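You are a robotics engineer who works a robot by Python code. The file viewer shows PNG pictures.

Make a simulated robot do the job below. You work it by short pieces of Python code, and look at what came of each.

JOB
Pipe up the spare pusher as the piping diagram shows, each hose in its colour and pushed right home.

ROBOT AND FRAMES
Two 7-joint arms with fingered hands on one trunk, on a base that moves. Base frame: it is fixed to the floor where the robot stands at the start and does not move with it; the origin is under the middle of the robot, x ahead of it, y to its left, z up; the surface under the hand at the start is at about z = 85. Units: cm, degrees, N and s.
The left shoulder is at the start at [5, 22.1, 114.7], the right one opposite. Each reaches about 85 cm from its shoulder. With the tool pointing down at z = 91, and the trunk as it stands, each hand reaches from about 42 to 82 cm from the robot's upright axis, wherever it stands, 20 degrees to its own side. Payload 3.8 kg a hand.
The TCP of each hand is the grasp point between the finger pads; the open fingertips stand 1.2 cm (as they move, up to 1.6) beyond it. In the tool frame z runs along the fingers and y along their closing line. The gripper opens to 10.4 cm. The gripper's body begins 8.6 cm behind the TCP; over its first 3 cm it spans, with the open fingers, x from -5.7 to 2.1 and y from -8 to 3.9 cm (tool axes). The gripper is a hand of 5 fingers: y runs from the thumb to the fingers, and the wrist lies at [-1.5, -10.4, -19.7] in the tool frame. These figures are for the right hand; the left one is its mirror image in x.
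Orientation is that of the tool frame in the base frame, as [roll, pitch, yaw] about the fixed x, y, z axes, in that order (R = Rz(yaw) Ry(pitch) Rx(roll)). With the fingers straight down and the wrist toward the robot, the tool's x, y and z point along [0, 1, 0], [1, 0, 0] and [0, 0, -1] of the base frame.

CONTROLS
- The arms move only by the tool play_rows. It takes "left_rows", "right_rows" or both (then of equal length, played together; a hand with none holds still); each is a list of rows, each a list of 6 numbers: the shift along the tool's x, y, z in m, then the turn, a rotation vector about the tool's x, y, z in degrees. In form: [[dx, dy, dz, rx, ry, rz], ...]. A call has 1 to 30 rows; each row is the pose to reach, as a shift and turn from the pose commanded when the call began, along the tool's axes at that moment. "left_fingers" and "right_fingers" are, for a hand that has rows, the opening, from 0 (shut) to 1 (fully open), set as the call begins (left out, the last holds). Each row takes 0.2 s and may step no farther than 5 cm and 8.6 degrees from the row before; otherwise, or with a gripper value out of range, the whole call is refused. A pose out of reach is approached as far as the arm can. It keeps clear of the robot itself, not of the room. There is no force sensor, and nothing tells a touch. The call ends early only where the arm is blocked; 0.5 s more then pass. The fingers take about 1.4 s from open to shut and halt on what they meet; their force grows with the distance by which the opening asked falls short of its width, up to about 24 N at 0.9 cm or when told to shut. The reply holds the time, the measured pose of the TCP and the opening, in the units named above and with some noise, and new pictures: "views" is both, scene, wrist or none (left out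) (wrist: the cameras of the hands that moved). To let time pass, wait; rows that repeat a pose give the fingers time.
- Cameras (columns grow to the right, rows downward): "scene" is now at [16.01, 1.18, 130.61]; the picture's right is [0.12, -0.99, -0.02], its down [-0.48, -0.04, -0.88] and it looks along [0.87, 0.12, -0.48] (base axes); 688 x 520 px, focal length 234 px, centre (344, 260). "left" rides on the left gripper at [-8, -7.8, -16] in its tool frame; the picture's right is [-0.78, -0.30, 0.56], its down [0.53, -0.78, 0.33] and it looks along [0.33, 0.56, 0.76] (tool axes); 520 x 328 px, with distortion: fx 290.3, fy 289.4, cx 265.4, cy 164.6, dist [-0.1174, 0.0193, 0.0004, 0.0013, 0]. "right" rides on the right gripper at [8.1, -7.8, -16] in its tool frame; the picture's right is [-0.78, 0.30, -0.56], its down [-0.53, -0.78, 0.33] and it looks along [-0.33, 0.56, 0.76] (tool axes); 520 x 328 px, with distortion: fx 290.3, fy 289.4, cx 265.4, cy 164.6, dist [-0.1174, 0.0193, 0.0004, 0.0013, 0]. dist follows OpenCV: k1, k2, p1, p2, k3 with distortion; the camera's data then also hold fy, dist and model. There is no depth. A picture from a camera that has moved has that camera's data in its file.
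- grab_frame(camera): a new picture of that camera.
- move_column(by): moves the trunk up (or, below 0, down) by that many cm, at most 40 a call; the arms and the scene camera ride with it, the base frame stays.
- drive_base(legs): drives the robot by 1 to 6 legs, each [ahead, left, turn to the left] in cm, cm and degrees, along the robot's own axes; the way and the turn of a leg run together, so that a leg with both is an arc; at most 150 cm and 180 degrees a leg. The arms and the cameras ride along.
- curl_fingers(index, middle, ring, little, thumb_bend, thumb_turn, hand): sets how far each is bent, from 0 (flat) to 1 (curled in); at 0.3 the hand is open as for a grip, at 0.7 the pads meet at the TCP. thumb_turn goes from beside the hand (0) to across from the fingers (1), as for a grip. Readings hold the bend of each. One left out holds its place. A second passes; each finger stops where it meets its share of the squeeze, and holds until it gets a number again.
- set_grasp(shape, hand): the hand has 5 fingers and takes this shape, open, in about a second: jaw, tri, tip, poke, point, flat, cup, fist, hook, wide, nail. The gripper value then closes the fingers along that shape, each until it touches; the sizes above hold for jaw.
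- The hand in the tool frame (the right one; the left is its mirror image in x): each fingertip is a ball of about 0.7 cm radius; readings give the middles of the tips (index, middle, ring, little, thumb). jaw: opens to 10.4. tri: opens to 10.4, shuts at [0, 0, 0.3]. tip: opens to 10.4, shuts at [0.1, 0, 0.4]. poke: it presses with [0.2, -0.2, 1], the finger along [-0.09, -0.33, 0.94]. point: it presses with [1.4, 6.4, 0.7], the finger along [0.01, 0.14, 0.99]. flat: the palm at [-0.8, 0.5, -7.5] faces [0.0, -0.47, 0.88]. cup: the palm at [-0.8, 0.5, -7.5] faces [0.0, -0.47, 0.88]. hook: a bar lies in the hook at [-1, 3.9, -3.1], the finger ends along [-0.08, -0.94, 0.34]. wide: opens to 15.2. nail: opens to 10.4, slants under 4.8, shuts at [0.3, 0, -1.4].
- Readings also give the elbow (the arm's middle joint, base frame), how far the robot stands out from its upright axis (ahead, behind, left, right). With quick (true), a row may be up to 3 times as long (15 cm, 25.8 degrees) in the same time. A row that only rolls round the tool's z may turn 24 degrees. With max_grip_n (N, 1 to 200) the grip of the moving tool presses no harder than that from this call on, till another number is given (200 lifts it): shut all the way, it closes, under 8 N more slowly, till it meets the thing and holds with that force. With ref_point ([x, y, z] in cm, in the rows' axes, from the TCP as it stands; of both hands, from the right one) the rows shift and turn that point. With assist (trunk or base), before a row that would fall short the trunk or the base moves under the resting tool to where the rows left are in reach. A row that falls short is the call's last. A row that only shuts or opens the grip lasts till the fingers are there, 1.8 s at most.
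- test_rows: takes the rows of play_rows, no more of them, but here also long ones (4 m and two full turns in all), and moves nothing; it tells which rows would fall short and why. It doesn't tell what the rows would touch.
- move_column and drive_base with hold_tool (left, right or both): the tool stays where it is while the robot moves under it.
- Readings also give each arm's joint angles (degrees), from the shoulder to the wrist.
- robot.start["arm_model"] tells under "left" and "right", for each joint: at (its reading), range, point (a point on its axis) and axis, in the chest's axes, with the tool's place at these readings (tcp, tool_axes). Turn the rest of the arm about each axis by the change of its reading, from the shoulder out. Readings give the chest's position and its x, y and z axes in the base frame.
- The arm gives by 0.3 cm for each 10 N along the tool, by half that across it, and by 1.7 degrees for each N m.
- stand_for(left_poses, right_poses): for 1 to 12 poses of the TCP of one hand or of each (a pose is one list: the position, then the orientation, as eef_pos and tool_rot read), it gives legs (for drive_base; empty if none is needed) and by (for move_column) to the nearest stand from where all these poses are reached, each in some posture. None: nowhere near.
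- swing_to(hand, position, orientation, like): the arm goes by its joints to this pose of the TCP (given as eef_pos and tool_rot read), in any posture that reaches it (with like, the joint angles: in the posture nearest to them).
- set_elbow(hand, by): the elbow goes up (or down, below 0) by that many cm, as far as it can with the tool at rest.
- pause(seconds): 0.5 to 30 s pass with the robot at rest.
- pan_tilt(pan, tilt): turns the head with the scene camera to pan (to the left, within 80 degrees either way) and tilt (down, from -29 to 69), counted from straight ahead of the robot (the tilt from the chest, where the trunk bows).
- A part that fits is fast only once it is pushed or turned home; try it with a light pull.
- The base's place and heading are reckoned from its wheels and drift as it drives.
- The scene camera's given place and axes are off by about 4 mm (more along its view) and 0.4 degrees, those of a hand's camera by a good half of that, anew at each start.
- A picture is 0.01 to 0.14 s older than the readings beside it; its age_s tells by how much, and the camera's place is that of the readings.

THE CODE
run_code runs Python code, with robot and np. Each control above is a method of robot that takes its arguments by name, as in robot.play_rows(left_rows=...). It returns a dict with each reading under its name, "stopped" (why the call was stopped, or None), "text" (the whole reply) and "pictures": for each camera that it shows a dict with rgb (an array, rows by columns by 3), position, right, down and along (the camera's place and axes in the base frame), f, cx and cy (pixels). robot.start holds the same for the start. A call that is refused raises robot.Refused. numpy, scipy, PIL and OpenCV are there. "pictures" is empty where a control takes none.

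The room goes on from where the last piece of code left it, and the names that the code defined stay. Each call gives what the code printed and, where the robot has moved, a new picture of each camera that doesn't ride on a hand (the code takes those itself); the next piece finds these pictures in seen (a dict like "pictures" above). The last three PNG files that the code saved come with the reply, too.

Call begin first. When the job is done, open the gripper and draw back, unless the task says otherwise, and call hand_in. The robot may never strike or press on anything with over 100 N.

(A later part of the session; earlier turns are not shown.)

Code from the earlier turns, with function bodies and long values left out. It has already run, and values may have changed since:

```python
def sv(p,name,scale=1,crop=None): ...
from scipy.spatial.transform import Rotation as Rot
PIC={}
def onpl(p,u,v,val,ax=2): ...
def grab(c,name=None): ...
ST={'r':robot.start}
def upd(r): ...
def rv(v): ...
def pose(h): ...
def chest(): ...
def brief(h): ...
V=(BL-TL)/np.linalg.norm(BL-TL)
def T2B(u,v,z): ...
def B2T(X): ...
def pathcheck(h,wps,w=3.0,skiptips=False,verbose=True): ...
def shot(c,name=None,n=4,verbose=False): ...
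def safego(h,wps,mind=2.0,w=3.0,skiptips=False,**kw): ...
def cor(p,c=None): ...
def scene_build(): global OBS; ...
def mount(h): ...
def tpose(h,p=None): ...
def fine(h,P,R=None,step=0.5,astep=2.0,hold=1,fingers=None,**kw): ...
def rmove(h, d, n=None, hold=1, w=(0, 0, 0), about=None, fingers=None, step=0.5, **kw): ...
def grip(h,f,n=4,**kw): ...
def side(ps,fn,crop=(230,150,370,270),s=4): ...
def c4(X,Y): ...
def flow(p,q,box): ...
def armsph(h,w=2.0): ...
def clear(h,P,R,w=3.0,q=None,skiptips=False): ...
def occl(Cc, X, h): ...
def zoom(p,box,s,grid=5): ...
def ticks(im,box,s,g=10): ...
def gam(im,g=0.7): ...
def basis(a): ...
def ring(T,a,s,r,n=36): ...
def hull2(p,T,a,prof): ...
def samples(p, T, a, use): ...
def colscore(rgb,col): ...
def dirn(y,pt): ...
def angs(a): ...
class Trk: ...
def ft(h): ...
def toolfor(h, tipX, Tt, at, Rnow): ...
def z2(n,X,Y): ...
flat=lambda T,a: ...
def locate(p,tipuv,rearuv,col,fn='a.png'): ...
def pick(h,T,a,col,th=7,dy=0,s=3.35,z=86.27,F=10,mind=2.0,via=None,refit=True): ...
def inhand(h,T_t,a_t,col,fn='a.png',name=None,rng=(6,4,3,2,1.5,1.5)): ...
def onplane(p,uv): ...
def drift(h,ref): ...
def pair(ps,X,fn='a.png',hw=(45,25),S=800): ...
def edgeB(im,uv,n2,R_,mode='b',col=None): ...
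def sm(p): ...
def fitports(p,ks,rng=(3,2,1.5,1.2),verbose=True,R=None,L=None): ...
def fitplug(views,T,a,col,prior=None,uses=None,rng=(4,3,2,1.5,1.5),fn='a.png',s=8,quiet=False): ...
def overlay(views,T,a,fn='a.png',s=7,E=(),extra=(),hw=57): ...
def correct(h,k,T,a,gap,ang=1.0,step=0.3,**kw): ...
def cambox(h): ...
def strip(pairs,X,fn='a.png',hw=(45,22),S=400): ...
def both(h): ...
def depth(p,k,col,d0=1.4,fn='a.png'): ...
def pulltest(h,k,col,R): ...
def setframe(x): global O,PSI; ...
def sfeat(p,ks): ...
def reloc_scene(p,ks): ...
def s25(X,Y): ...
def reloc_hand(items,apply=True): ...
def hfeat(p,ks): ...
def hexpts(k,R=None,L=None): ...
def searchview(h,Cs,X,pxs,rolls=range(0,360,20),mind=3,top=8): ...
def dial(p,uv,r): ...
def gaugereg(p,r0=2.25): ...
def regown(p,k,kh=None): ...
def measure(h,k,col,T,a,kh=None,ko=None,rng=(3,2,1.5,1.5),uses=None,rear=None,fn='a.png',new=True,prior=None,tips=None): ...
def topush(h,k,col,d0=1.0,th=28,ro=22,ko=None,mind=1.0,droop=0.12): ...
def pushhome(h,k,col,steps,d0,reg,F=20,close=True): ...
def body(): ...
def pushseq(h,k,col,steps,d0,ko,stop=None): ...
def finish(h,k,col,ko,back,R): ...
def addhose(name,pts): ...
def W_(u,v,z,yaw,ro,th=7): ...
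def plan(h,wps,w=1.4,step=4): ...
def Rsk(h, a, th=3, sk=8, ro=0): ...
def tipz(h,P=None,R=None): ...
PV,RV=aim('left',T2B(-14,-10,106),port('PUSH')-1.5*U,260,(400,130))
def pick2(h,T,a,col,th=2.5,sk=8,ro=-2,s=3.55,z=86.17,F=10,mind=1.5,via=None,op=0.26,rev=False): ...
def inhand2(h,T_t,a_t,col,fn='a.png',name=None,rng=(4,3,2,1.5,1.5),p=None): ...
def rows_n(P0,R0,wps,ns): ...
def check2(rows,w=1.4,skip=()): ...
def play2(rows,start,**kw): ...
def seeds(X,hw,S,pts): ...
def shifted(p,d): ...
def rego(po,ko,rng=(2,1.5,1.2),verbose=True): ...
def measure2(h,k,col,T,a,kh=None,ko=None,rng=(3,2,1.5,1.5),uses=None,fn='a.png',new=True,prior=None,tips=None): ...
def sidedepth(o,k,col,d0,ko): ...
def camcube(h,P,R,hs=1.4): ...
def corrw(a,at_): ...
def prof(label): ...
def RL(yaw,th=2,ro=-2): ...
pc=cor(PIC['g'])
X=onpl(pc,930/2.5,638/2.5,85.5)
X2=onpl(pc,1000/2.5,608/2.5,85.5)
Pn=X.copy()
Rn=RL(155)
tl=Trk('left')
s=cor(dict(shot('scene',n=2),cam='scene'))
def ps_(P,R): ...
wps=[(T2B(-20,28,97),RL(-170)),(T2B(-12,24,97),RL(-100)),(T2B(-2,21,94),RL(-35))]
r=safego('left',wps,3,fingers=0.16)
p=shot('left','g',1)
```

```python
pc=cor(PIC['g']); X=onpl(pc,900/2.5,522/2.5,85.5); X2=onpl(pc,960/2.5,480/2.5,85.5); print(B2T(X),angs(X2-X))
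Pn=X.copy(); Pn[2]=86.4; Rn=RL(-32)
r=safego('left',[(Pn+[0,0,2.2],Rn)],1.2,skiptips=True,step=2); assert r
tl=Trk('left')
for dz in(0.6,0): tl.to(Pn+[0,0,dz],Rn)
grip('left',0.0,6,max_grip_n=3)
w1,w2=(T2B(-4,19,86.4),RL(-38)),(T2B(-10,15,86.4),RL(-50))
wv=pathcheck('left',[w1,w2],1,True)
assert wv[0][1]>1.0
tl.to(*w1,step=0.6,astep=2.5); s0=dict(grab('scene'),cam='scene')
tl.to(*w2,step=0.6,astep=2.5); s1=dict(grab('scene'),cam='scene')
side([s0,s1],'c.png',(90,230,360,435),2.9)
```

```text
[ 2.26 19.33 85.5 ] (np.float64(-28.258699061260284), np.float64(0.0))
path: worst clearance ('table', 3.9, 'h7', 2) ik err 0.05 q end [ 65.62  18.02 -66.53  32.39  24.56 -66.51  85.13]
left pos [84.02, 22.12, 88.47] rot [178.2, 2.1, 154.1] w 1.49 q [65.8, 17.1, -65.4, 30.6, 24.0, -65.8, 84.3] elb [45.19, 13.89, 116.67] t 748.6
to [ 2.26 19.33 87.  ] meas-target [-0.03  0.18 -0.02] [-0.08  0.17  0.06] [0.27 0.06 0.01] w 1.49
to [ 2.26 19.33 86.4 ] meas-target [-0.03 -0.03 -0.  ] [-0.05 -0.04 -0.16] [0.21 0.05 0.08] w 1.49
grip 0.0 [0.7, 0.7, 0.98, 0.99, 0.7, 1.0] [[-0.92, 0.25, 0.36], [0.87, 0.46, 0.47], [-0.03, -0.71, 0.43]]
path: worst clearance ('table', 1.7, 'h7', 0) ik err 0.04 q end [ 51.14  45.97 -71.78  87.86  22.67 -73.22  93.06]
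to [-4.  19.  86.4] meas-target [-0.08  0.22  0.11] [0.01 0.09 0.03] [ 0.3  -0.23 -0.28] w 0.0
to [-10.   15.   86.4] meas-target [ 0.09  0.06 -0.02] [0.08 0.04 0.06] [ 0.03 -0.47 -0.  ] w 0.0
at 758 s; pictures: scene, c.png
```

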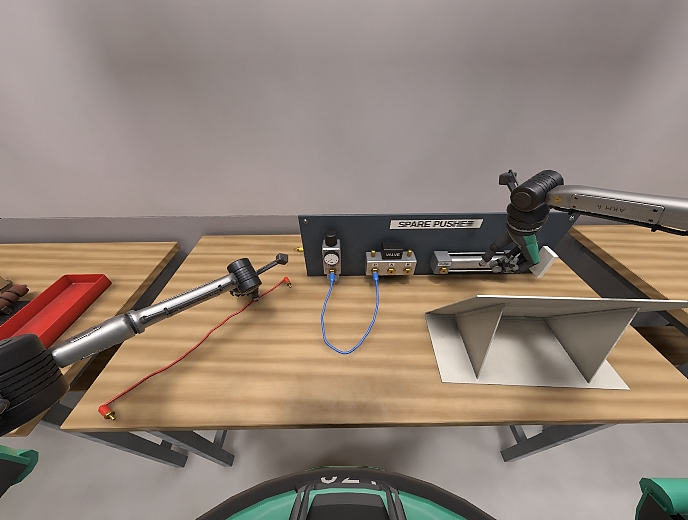

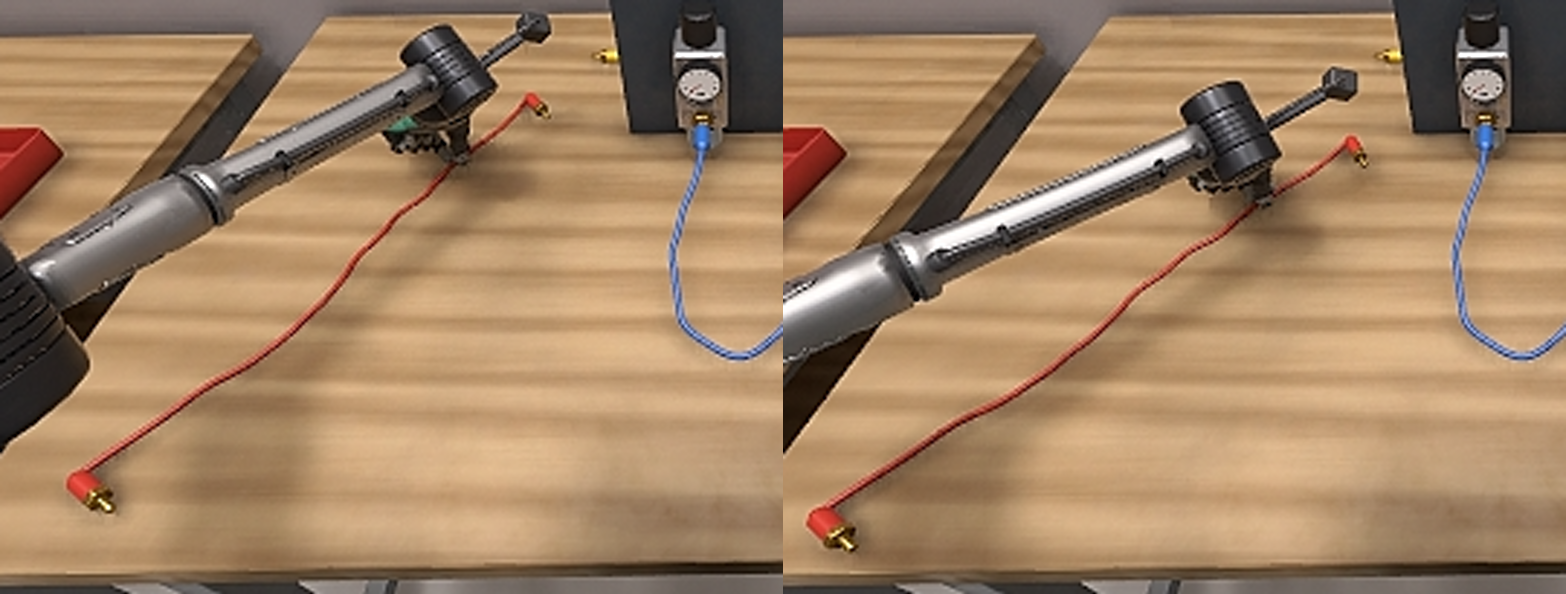

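```python
tl.to(T2B(-14.0,8.6,86.4),RL(-54),step=0.6,astep=2.5)
grip('left',0.2,4); tl.by([0,0,4],step=1)
s=cor(dict(shot('scene',n=2),cam='scene')); sv(s,'c.png',4,(90,230,360,435))
wps=[(T2B(-12,6,97),RL(-100)),(T2B(-11,4,95),RL(-150))]
plan('left',wps+[(T2B(-9,1,86.3),RL(-155))],step=9)
r=safego('left',wps,3,fingers=0.26); assert r
upd(robot.pause(seconds=0.5)); p=shot('left','g',1); sv(p,'a.png',2.5)
```

```text
to [-14.    8.6  86.4] meas-target [0.05 0.17 0.08] [0.11 0.05 0.1 ] [ 0.14 -0.06  0.23] w 0.0
grip 2.03 [0.61, 0.62, 0.95, 0.96, 0.62, 1.0] [[-0.76, 1.79, 0.4], [0.79, 1.72, 0.39], [0.05, -1.93, 0.29]]
to [-13.99   8.65  90.42] meas-target [-0.03  0.04 -0.14] [-0.02  0.01 -0.29] [-0.03  0.15  0.16] w 2.03
[-14.   8.  92.] [ 51.  49. -70. 105.  24. -77.  85.] [-46.  30. 115.] 0.0 {}
[-13.   7.  94.] [ 53.  52. -69. 107.  29. -70.  74.] [-47.  31. 117.] 0.0 {}
[-13.   7.  95.] [ 55.  55. -69. 107.  35. -63.  61.] [-47.  32. 118.] 0.0 {}
[-12.   6.  97.] [ 58.  56. -69. 105.  45. -57.  46.] [-47.  32. 119.] 0.0 {}
[-12.   6.  97.] [ 59.  56. -69. 102.  56. -50.  28.] [-47.  32. 119.] 0.0 {}
[-12.   5.  96.] [ 59.  55. -69.  96.  69. -47.   6.] [-46.  32. 119.] 0.0 {}
[-11.   4.  96.] [ 58.  52. -67.  90.  82. -48. -16.] [-45.  31. 118.] 0.0 {}
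[-11.   4.  95.] [ 58.  48. -64.  82.  92. -54. -37.] [-44.  29. 117.] 0.0 {}
[-10.   3.  91.] [ 56.  41. -65.  73.  93. -53. -44.] [-43.  27. 115.] 0.0 {'panel': (4.1, 'h13'), 'table': (4.3, 'h1')}
[-9.  1. 86.] [ 55.  34. -65.  62.  95. -52. -53.] [-42.  23. 114.] 0.0 {'panel': (2.6, 'h13'), 'reg': (4.1, 'h6'), 'table': (-0.0, 'h1')}
path: worst clearance ('table', 4.9, 'h2', 0) ik err 0.02 q end [ 59.17  47.87 -65.88  81.92  93.01 -53.7  -36.58]
left pos [72.27, 5.17, 95.16] rot [178.0, 1.9, 35.8] w 2.52 q [61.2, 48.5, -68.7, 82.3, 94.7, -52.7, -36.8] elb [37.3, 27.32, 118.15] t 768.1
at 769 s; pictures: scene, c.png, a.png
```

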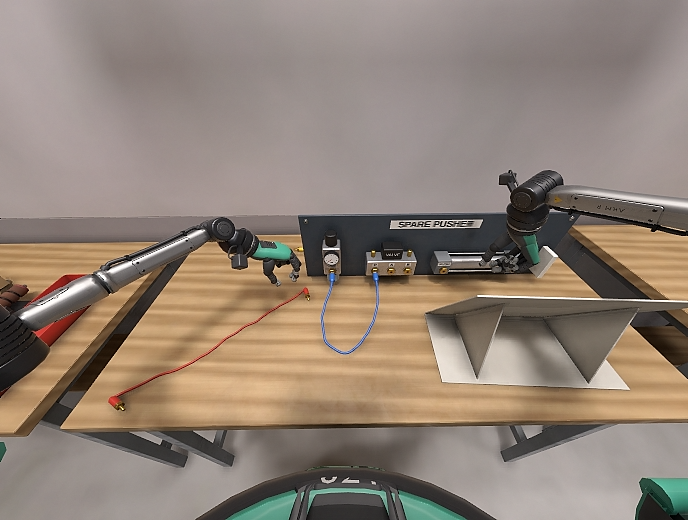

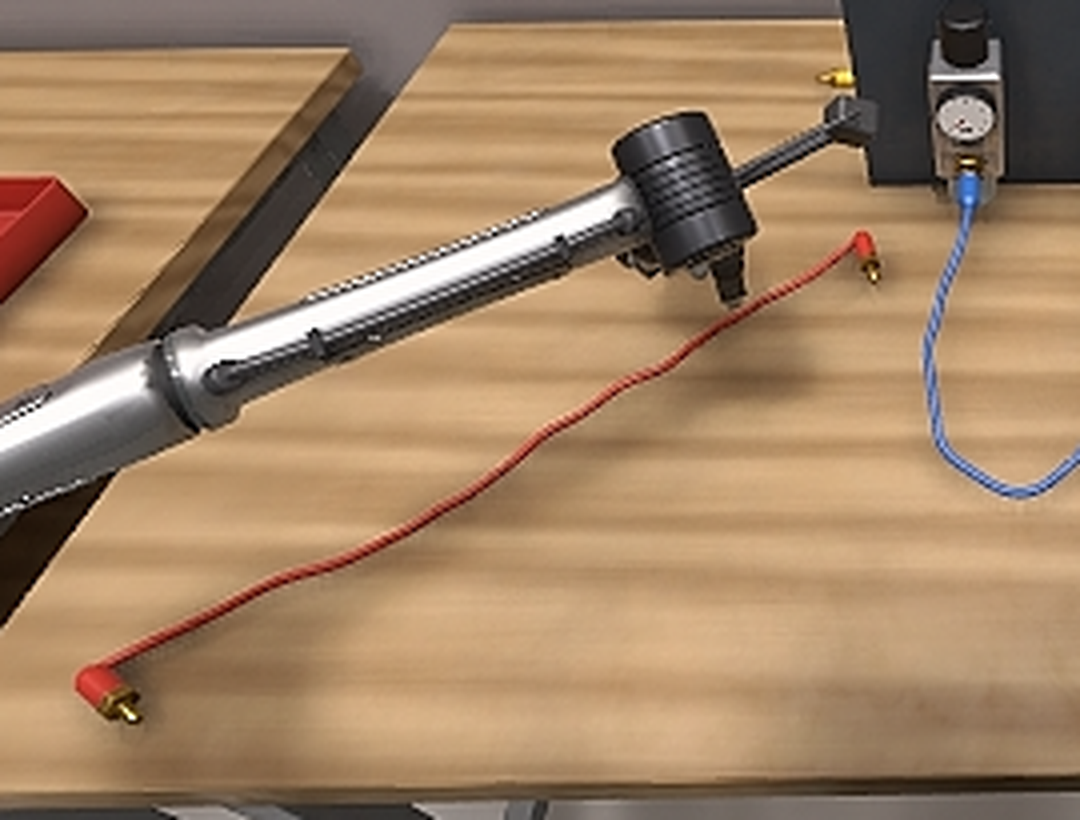

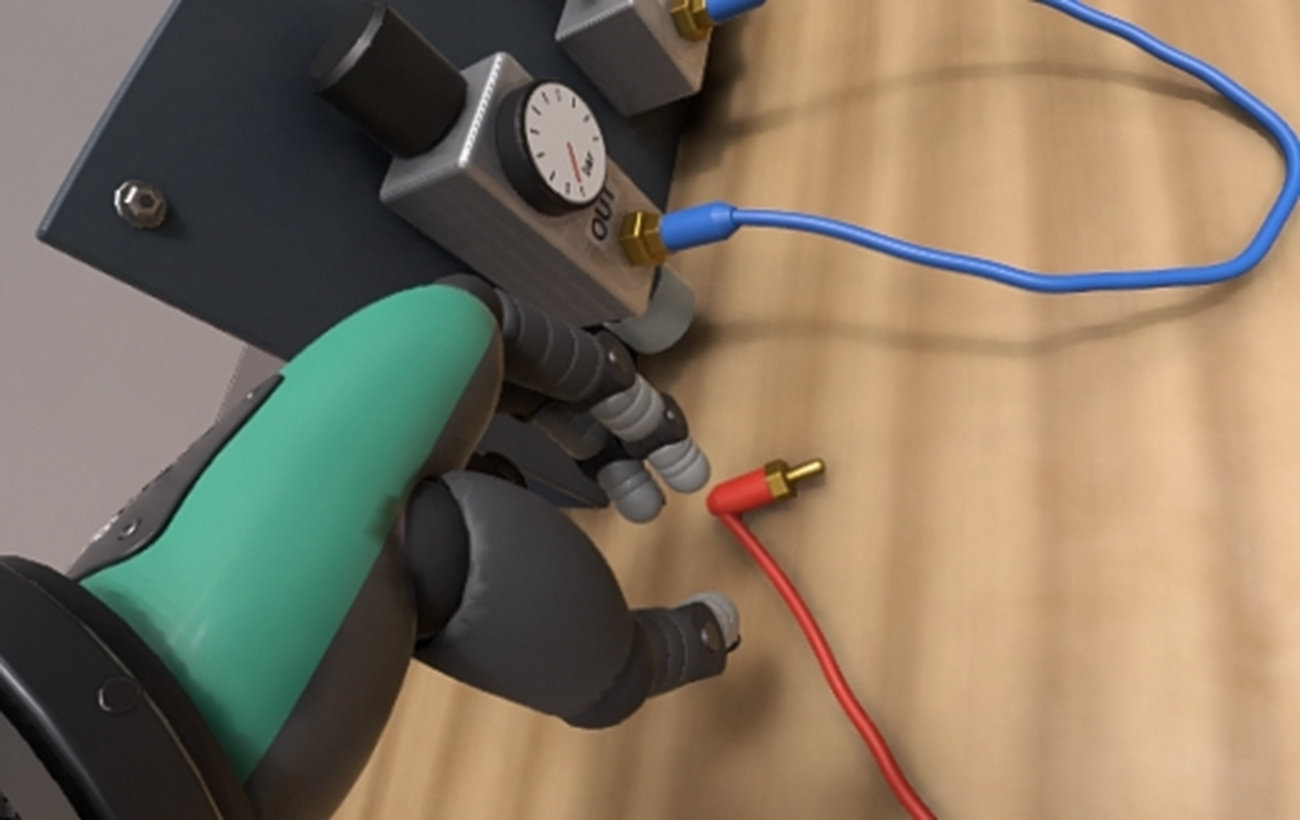

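```python
T,a=locate(PIC['g'],(824/2.5,465/2.5),(710/2.5,505/2.5),'red')
Rg=Rsk('left',a,3,2,-2); Pg=T-3.35*a; Pg[2]=86.2
wL=[(Pg+[0,0,1.5],Rg),(T2B(-11.5,-2,93.5),RL(-160)),(T2B(-19,-8,93.5),RL(-140)),(T2B(-29,-12,91),RL(-110)),(T2B(-33,-17.5,88),RL(-80)),(T2B(-33,-18,86.3),RL(-75))]
rows={'left':rows_n(Pg,Rg,wL,[2,3,4,4,4,2])}
check2(rows)
```

```text
plug tip [-10.94  -1.64  85.91] yaw,pitch [-161.9     0.04] n [60] sd [0.04 0.03 0.06 0.75 0.57]
0 ('l', [-7.8, -0.6, 87.0], np.float64(0.1), {'panel': (1.3, 'h16'), 'reg': (2.0, 'h6'), 'table': (0.6, 'h1')}) arm None
1 ('l', [-7.8, -0.6, 87.7], np.float64(0.0), {'panel': (1.3, 'h16'), 'reg': (2.0, 'h6'), 'table': (1.4, 'h1')}) arm None
2 ('l', [-9.0, -1.1, 89.6], np.float64(0.0), {'panel': (2.6, 'h13'), 'reg': (2.0, 'h6')}) arm None
3 ('l', [-10.3, -1.5, 91.6], np.float64(0.0), {'reg': (2.0, 'h6')}) arm None
4 ('l', [-11.5, -2.0, 93.5], np.float64(0.0), {'reg': (2.3, 'h12')}) arm None
5 ('l', [-13.4, -3.5, 93.5], np.float64(0.0), {'reg': (2.4, 'h13'), 'blue': (2.6, 'h0')}) arm None
6 ('l', [-15.2, -5.0, 93.5], np.float64(0.0), {'blue': (1.9, 'h0')}) arm None
7 ('l', [-17.1, -6.5, 93.5], np.float64(0.0), {'blue': (1.8, 'h1')}) arm None
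8 ('l', [-19.0, -8.0, 93.5], np.float64(0.0), {'blue': (2.6, 'h1')}) arm None
9 ('l', [-21.5, -9.0, 92.9], np.float64(0.0), {}) arm None
10 ('l', [-24.0, -10.0, 92.3], np.float64(0.0), {}) arm None
11 ('l', [-26.5, -11.0, 91.6], np.float64(0.0), {}) arm None
12 ('l', [-29.0, -12.0, 91.0], np.float64(0.0), {}) arm None
13 ('l', [-30.0, -13.4, 90.3], np.float64(0.0), {}) arm None
14 ('l', [-31.0, -14.8, 89.5], np.float64(0.0), {'blue': (2.8, 'h1')}) arm None
15 ('l', [-32.0, -16.1, 88.8], np.float64(0.0), {'table': (2.4, 'h1')}) arm None
16 ('l', [-33.0, -17.5, 88.0], np.float64(0.0), {'table': (1.7, 'h1')}) arm None
17 ('l', [-33.0, -17.8, 87.2], np.float64(0.0), {'table': (0.8, 'h1')}) arm None
18 ('l', [-33.0, -18.0, 86.3], np.float64(0.0), {'table': (-0.0, 'h1')}) arm None
{'left': array([  28.1 ,   13.35,  -77.73,  108.52,  -10.67, -101.33,   91.1 ])}
at 769 s; pictures: a.png
```

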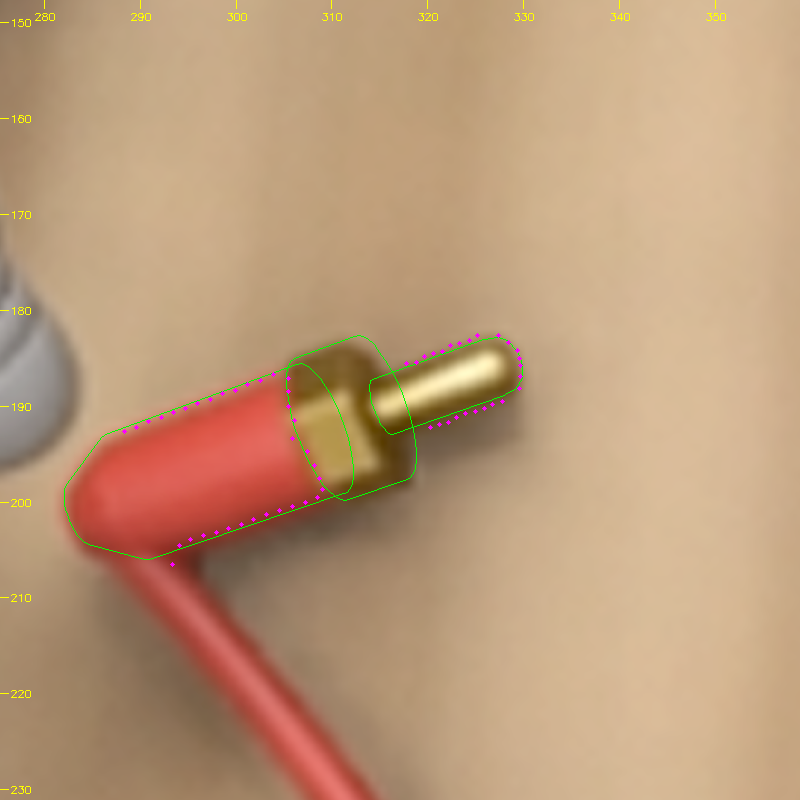

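```python
def approach(h,T,a,col,th=3,sk=2,ro=-2,s=3.5,z=86.15,mind=1.2,via=None,op=0.24,rev=False,refit=True,ignore=()):
    sg=-1 if rev else 1
    Rg=Rsk(h,sg*a,th,sk,ro); Pg=T-s*a; Pg[2]=z
    sav={k:OBS.pop(k) for k in ignore}
    try: r=safego(h,(via or [])+[(Pg+[0,0,2.5],Rg)],mind=mind,skiptips=True,fingers=op,w=2.4)
    finally: OBS.update(sav)
    assert r is not None
    tk=Trk(h); tk.to(Pg+[0,0,1.6],Rg)
    if refit:
        p=shot(h,n=1); P1,R1=tpose(h,p); Pe,Re=tk.est()
        T2,a2=fitplug([cor(p)],T,a,col,flat,fn='b.png'); T2=T2+(Pe-P1)*[1,1,0]
        assert np.linalg.norm(T2-T)<0.5 and a2@a>np.cos(np.radians(5))
        T,a=(T+2*T2)/3,(a+a2)/np.linalg.norm(a+a2); Rg=Rsk(h,sg*a,th,sk,ro); Pg=T-s*a; Pg[2]=z
    for dz in(0.8,0.3,0): tk.to(Pg+[0,0,dz],Rg)
    print('tips z',tipz(h)); return Pg,Rg,tk
def crop_h(h): return (230,160,340,270) if h=='left' else (190,160,300,270)
Pg,Rg,tl=approach('left',T,a,'red',s=3.35,mind=1.0)
a0=shot('left',n=1); grip('left',0,6,max_grip_n=13); a1=shot('left',n=1)
wL[0]=(Pg+[0,0,1.5],Rg)
rows=rows_n(Pg,Rg,wL,[2,3,4,4,4,2])
r=play2({'left':rows[:17]+[rows[16]]},{'left':tl.est()}); a2=shot('left',n=1); brief('left'); print(r['left_fingertips'])
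side([a0,a1,a2],'c.png',crop_h('left'),4.5)
```

```text
path: worst clearance ('panel', 1.3, 'h16', 2) ik err 0.03 q end [ 61.33  27.58 -67.69  51.59 101.55 -59.86 -64.1 ]
left pos [76.2, 1.36, 88.62] rot [178.0, 3.1, 22.5] w 2.44 q [61.2, 27.5, -67.0, 51.2, 101.2, -60.2, -64.2] elb [42.82, 18.41, 115.43] t 769.6
to [-7.76 -0.6  87.75] meas-target [ 0.02 -0.07  0.  ] [ 0.03 -0.02 -0.13] [-0.06 -0.01 -0.18] w 2.44
plug tip [-10.96  -1.77  85.92] yaw,pitch [-161.24    0.02] n [56] sd [0.03 0.03 0.06 0.51 0.57]
to [-7.78 -0.63 86.95] meas-target [ 0.02  0.1  -0.03] [ 0.08  0.02 -0.04] [-0.05  0.16  0.04] w 2.44
to [-7.78 -0.63 86.45] meas-target [0.09 0.03 0.24] [0.02 0.11 0.24] [ 0.06 -0.02  0.11] w 2.44
to [-7.78 -0.63 86.15] meas-target [0.17 0.08 0.62] [0.06 0.13 0.5 ] [ 0.1  -0.16  0.18] w 2.49
tips z [86.5  86.4  86.43]
grip 0.51 [0.7, 0.7, 1.0, 1.0, 0.62, 1.0] [[-0.88, 0.2, 0.36], [1.03, 0.65, 0.42], [-0.13, -1.91, 0.22]]
left pos [53.0, -18.28, 87.71] rot [177.9, 2.2, 106.1] w 0.51 q [34.6, 17.3, -81.9, 113.0, -4.2, -100.3, 91.8] elb [35.25, 13.04, 104.23] t 779.0
[[-1.08, 0.26, 0.41], [1.03, 0.65, 0.42], [2.49, -0.5, -6.59], [3.68, -0.49, -7.1], [-0.02, -1.79, 0.35]]
at 779 s; pictures: scene, b.png, c.png
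```

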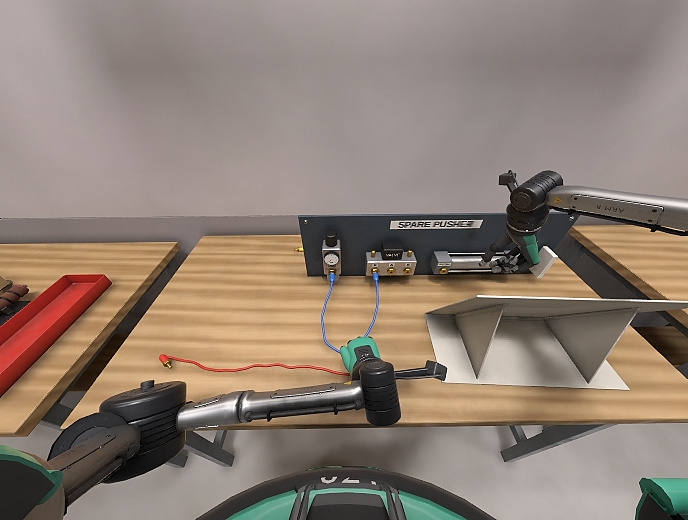

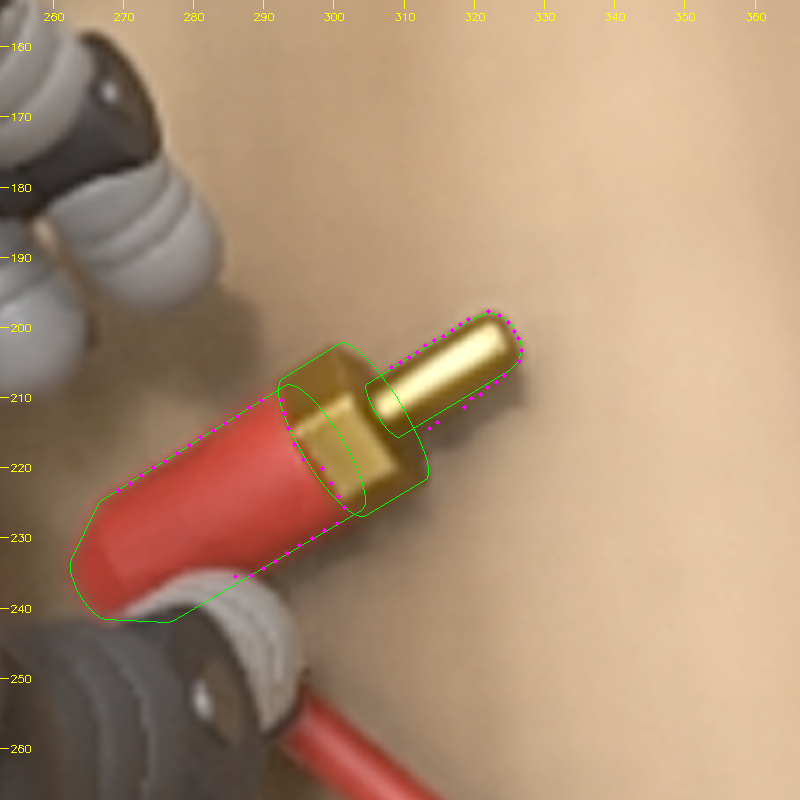

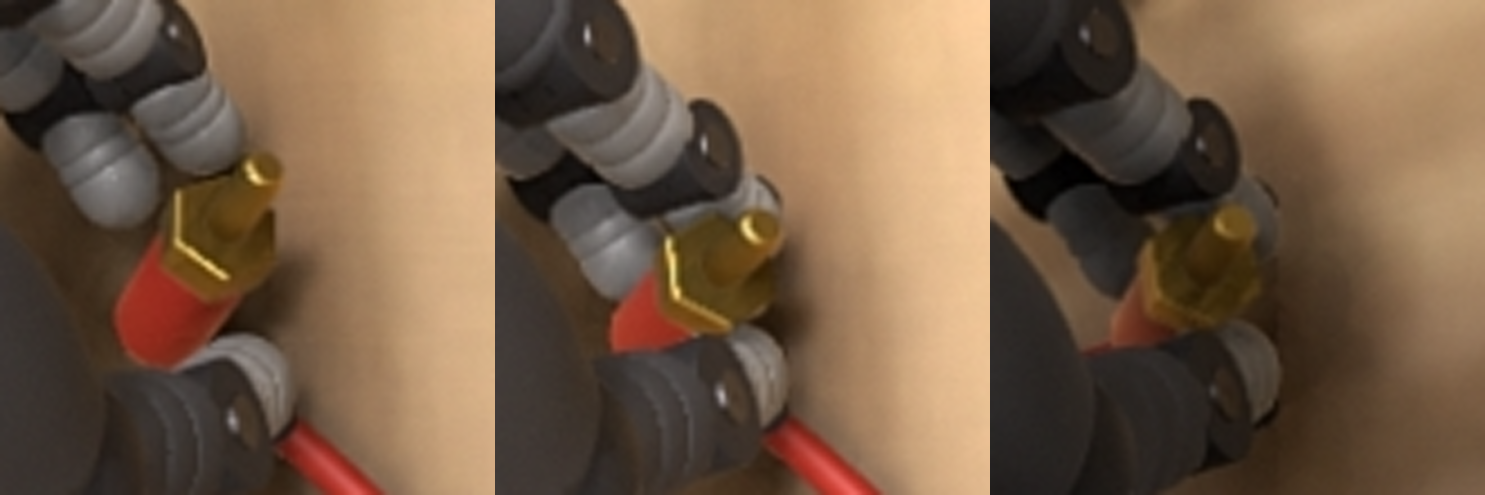

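```python
rmove('left',[0,0,-1.1],step=0.4); grip('left',0.3,5); rmove('left',[0,0,4],step=1)
a3=shot('left',n=1); sv(a3,'a.png',2)
P,R=pose('left')
r=safego('left',[(P+[0,0,5],R),(T2B(-22,10,105),RL(-90)),(PV+[0,0,9]+V*30,RV)],3); assert r
```

```text
rmove left asked [ 0.   0.  -1.1] got [ 0.01  0.18 -1.16] rot [ 0.13 -0.12 -0.  ] at [-33.01 -17.3   86.68] w 0.51
grip 3.16 [0.58, 0.57, 0.95, 0.96, 0.57, 1.0] [[-0.86, 2.31, 0.43], [0.99, 2.26, 0.39], [0.02, -2.45, 0.27]]
rmove left asked [0. 0. 4.] got [-0.07 -0.16  4.1 ] rot [ 0.01  0.06 -0.08] at [-33.09 -17.47  90.79] w 3.15
path: worst clearance ('table', 6.9, 'h2', 0) ik err 0.01 q end [ 23.01  57.66 -20.57 104.67 114.46 -71.29 126.01]
left pos [63.8, 2.53, 110.61] rot [-83.8, -9.2, -163.9] w 3.15 q [22.9, 56.7, -19.5, 104.5, 113.4, -72.4, 126.5] elb [26.69, 29.78, 113.61] t 791.5
at 791 s; pictures: scene, a.png
```

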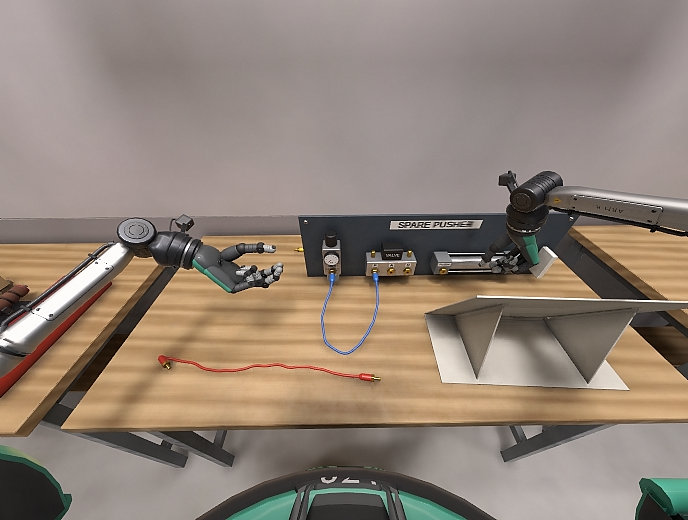

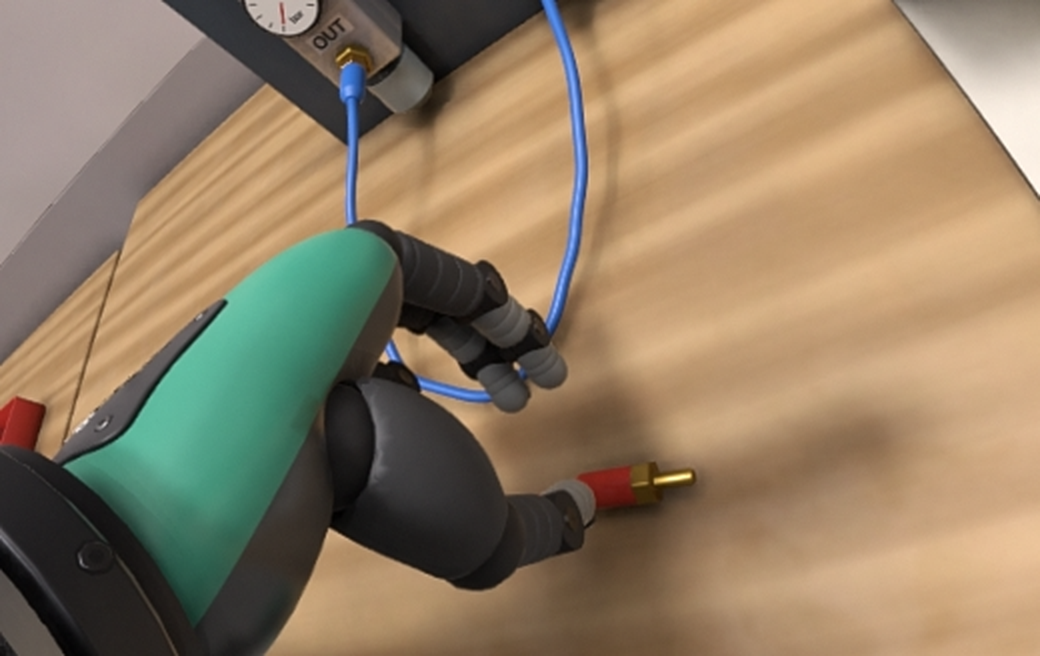

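```python
wps=[W_(-16,-32,103,0,18),W_(-26,-23,100,-50,5,3),W_(-33,-17,94,-88,-2,3)]
plan('right',wps+[W_(-34,-18,86.2,-95,-2,3)],step=7)
r=safego('right',wps,2,fingers=0.24); assert r
upd(robot.pause(seconds=0.5)); p=shot('right','g',1); sv(p,'a.png',2.5)
```

```text
[-14. -44. 102.] [ 106.   55. -115.   94.  -99.   81.  -48.] [-46. -57. 132.] 0.0 {}
[-15. -38. 103.] [ 106.   49. -114.   98.  -99.   84.  -39.] [-44. -55. 132.] 0.0 {}
[-16. -32. 103.] [ 105.   41. -113.   99.  -97.   87.  -31.] [-41. -52. 133.] 0.0 {}
[-19. -30. 102.] [ 104.   35. -113.   98.  -92.   93.  -15.] [-39. -50. 133.] 0.0 {'stand': (3.3, 'h13')}
[-21. -28. 102.] [ 103.   30. -112.   97.  -86.   98.   -1.] [-38. -47. 132.] 0.0 {'stand': (4.2, 'h6')}
[-24. -25. 101.] [ 100.   25. -111.   94.  -79.  101.   13.] [-37. -45. 131.] 0.0 {}
[-26. -23. 100.] [  98.   21. -111.   91.  -72.  102.   27.] [-36. -43. 130.] 0.0 {}
[-28. -21.  98.] [  95.   19. -110.   89.  -67.   99.   39.] [-36. -42. 129.] 0.0 {}
[-31. -19.  96.] [  91.   18. -110.   87.  -62.   95.   50.] [-36. -41. 127.] 0.0 {}
[-33. -17.  94.] [  88.   18. -110.   87.  -58.   89.   61.] [-36. -41. 125.] 0.0 {}
[-34. -18.  90.] [  84.   19. -112.   85.  -60.   85.   61.] [-36. -42. 123.] 0.0 {'stand': (3.8, 'fa3'), 'table': (3.8, 'h1')}
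[-34. -18.  86.] [  80.   19. -114.   82.  -62.   81.   61.] [-37. -42. 121.] 0.0 {'stand': (1.2, 'fa3'), 'blue': (4.5, 'h8'), 'table': (-0.1, 'h1')}
path: worst clearance ('stand', 3.4, 'h13', 8) ik err 0.01 q end [  87.53   18.26 -109.72   86.9   -58.84   89.32   60.87]
right pos [52.76, -17.87, 94.28] rot [177.7, -3.3, -81.7] w 2.41 q [88.0, 18.2, -109.8, 86.9, -58.4, 89.8, 61.1] elb [52.74, -42.56, 125.3] t 796.5
at 797 s; pictures: scene, a.png
```

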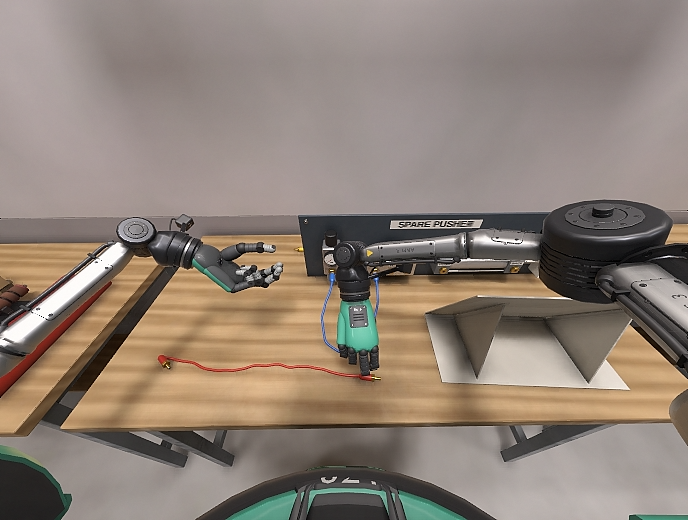

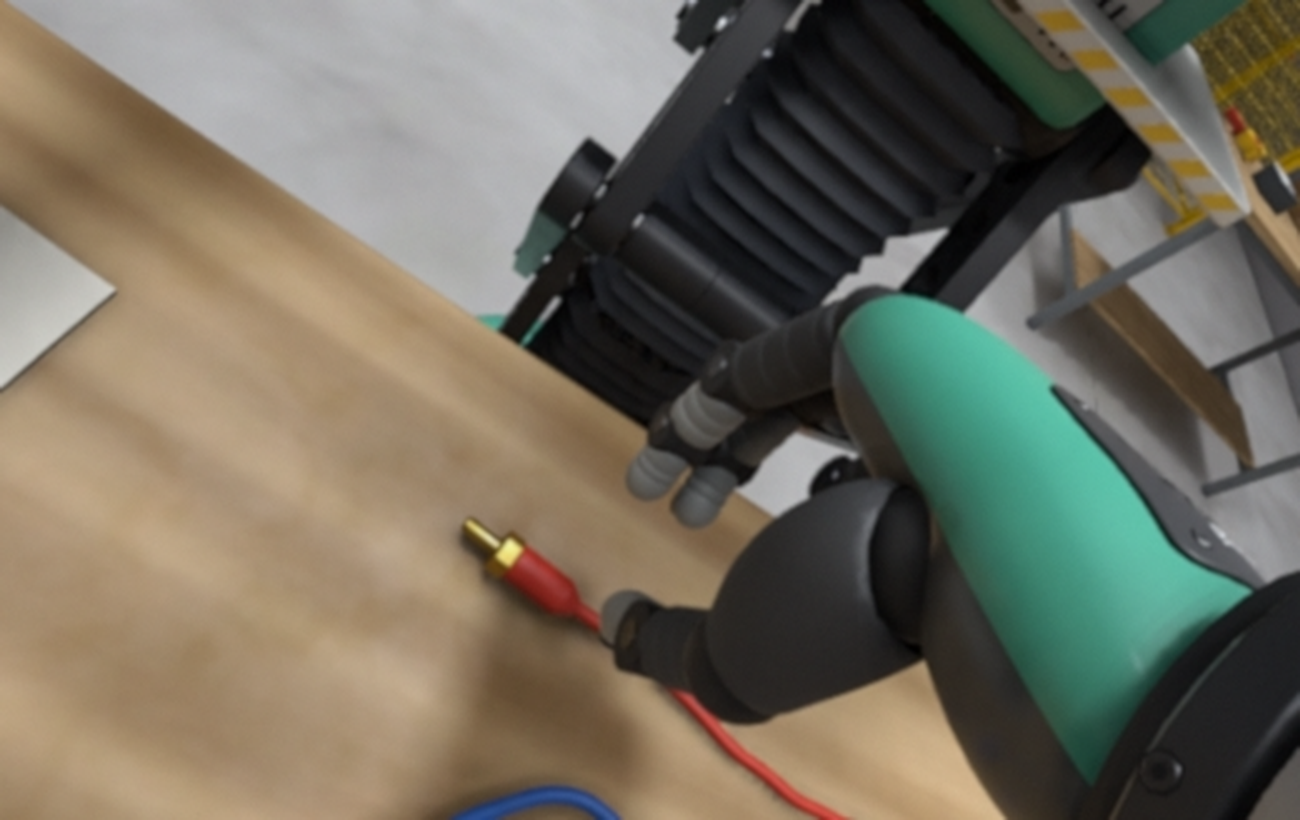

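```python
upd(robot.set_elbow(hand='right',by=4)); brief('right')
p=shot('right','g',1)
T,a=locate(PIC['g'],(466/2.5,523/2.5),(580/2.5,610/2.5),'red')
Rg=Rsk('right',a,3,2,-2); Pg=T-3.5*a; Pg[2]=86.2
def WS(u,v,z,yaw,ro=-2,th=3,sk=2): return (T2B(u,v,z),Rsk('right',dirn(yaw,0),th,sk,ro))
wR=[(Pg+[0,0,1.5],Rg),WS(-29,-25,88,-45),WS(-20.5,-28,88,-10)]
check2({'right':rows_n(Pg,Rg,[(Pg,Rg)]+wR,[1,2,7,5])})
```

```text
right pos [52.78, -17.9, 94.27] rot [177.7, -3.2, -81.5] w 2.41 q [97.1, 13.8, -122.1, 86.6, -47.5, 82.5, 55.2] elb [52.73, -40.43, 129.47] t 798.0
plug tip [-34.15 -21.05  85.91] yaw,pitch [-89.13   0.03] n [45] sd [0.04 0.03 0.06 0.71 0.57]
0 ('r', [-34.2, -17.5, 86.2], np.float64(0.0), {'table': (-0.1, 'h1')}) arm None
1 ('r', [-34.2, -17.5, 87.0], np.float64(0.0), {'table': (0.6, 'h1')}) arm None
2 ('r', [-34.2, -17.5, 87.7], np.float64(0.0), {'table': (1.4, 'h1')}) arm None
3 ('r', [-33.5, -18.6, 87.7], np.float64(0.0), {'table': (1.4, 'h1')}) arm None
4 ('r', [-32.7, -19.7, 87.8], np.float64(0.0), {'table': (1.4, 'h1')}) arm None
5 ('r', [-32.0, -20.7, 87.8], np.float64(0.0), {'table': (1.5, 'h1')}) arm None
6 ('r', [-31.2, -21.8, 87.9], np.float64(0.0), {'table': (1.5, 'h1')}) arm None
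7 ('r', [-30.5, -22.9, 87.9], np.float64(0.0), {'table': (1.6, 'h1')}) arm None
8 ('r', [-29.7, -23.9, 88.0], np.float64(0.0), {'table': (1.6, 'h1')}) arm None
9 ('r', [-29.0, -25.0, 88.0], np.float64(0.0), {'table': (1.7, 'h1')}) arm None
10 ('r', [-27.3, -25.6, 88.0], np.float64(0.0), {'table': (1.7, 'h1')}) arm None
11 ('r', [-25.6, -26.2, 88.0], np.float64(0.0), {'table': (1.7, 'h1')}) arm None
12 ('r', [-23.9, -26.8, 88.0], np.float64(0.0), {'table': (1.7, 'h1')}) arm None
13 ('r', [-22.2, -27.4, 88.0], np.float64(0.0), {'table': (1.7, 'h1')}) arm None
14 ('r', [-20.5, -28.0, 88.0], np.float64(0.0), {'blue': (2.9, 'h8'), 'table': (1.7, 'h1')}) arm None
{'right': array([  98.25,    7.07, -137.94,   81.37,  -86.24,   82.5 ,  -11.69])}
at 798 s; pictures: scene, a.png
```

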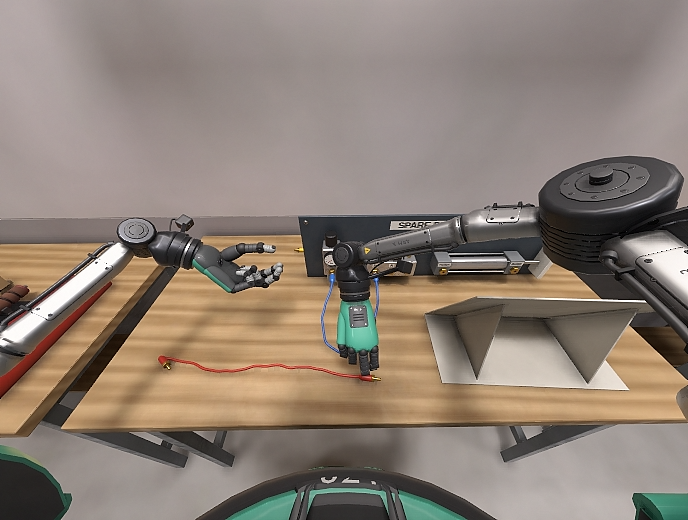

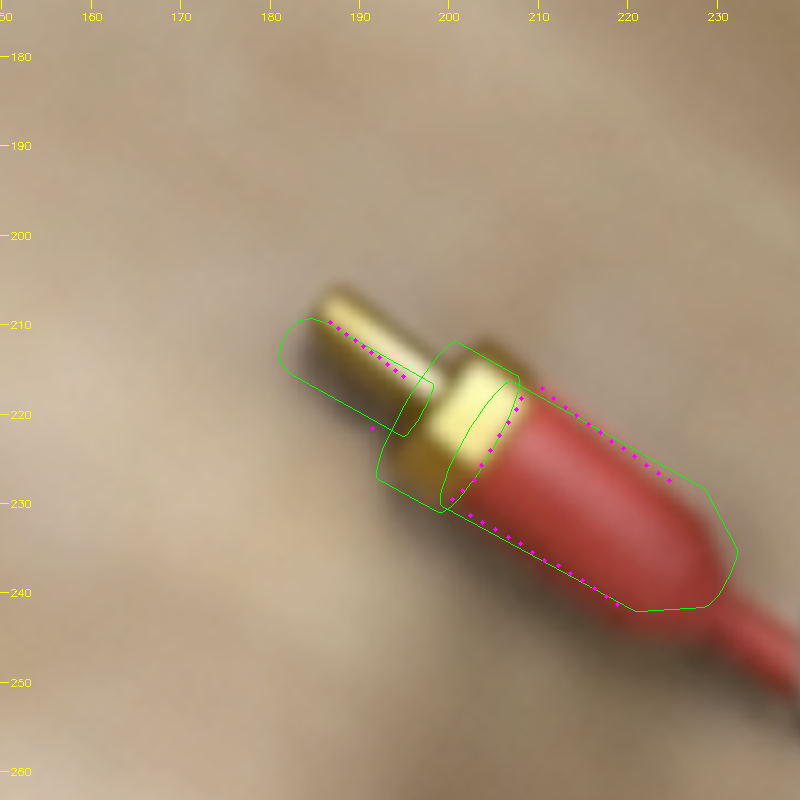

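```python
def locate2(p,tipuv,rearuv,col,fn='a.png'):
    pc=cor(p); t=onpl(pc,*tipuv,85.92); r_=onpl(pc,*rearuv,85.92); a=(t-r_)/np.linalg.norm(t-r_); print('seed',B2T(t),angs(a),np.linalg.norm(t-r_))
    return fitplug([pc],t,a,col,flat,fn=fn,rng=(2,1.5,1.5))
T,a=locate2(PIC['g'],(185.8,207.5),(231,242.5),'red')
Pg,Rg,tk=approach('right',T,a,'red',s=3.5,z=86.12)
ps=[shot('right',n=1)]; grip('right',0,6,max_grip_n=13); ps.append(shot('right',n=1)); print(tipz('right'))
wR[0]=(Pg+[0,0,1.5],Rg); rows=rows_n(Pg,Rg,wR,[2,7,5])
r=play2({'right':rows},{'right':tk.est()}); ps.append(shot('right',n=1)); brief('right'); print(r['right_fingertips'])
upd(robot.pause(seconds=4)); ps.append(shot('right',n=1)); print(ST['r']['right_fingertips'],ST['r']['right_gripper_width'])
side(ps,'c.png',(205,175,295,255),4.4)
```

```text
seed [-34.64 -20.9   85.92] (np.float64(-98.27099495630797), np.float64(0.0)) 5.261742899487893
plug tip [-34.67 -20.96  85.91] yaw,pitch [-98.19   0.07] n [47] sd [0.04 0.02 0.06 0.7  0.57]
path: worst clearance ('table', 3.9, 'h7', 1) ik err 0.0 q end [  91.24   14.91 -124.99   85.29  -48.78   74.1    58.31]
right pos [51.81, -18.44, 88.55] rot [178.1, -3.1, -89.8] w 2.41 q [91.2, 15.0, -124.6, 85.4, -49.2, 74.3, 58.7] elb [52.98, -41.5, 126.59] t 798.9
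to [-34.17 -17.49  87.72] meas-target [-0.09  0.08 -0.03] [ 0.06 -0.03 -0.01] [ 0.36 -0.21  0.07] w 2.41
plug tip [-34.6  -20.84  85.92] yaw,pitch [-98.42  -0.06] n [40] sd [0.04 0.02 0.06 0.64 0.57]
to [-34.06 -17.46  86.92] meas-target [-0.29 -0.08 -0.05] [ 0.07 -0.06  0.04] [ 0.23 -0.08 -0.28] w 2.41
to [-34.06 -17.46  86.42] meas-target [-0.06 -0.06  0.03] [0.18 0.04 0.03] [ 0.32 -0.08 -0.25] w 2.41
to [-34.06 -17.46  86.12] meas-target [-0.05 -0.14  0.11] [ 0.12 -0.05  0.15] [-0.26 -0.29  0.38] w 2.47
tips z [86.03 85.82 85.83]
grip 0.69 [0.67, 0.67, 1.0, 1.0, 0.67, 1.0] [[0.77, 1.08, 0.44], [-0.77, 1.13, 0.4], [0.03, -1.42, 0.37]]
[85.89 85.84 85.84]
right pos [66.47, -27.47, 87.98] rot [177.7, -2.6, -1.8] w 0.72 q [93.1, 12.5, -128.8, 81.5, -94.6, 89.7, -12.2] elb [52.93, -40.09, 126.86] t 807.0
[[0.94, 1.03, 0.34], [-0.9, 1.14, 0.42], [-2.46, -0.53, -6.45], [-3.67, -0.54, -7.02], [0.18, -1.38, 0.38]]
[[0.99, 0.95, 0.33], [-0.8, 1.13, 0.39], [-2.46, -0.53, -6.45], [-3.67, -0.54, -7.02], [0.18, -1.38, 0.38]] 0.7
at 811 s; pictures: scene, a.png, b.png, c.png
```

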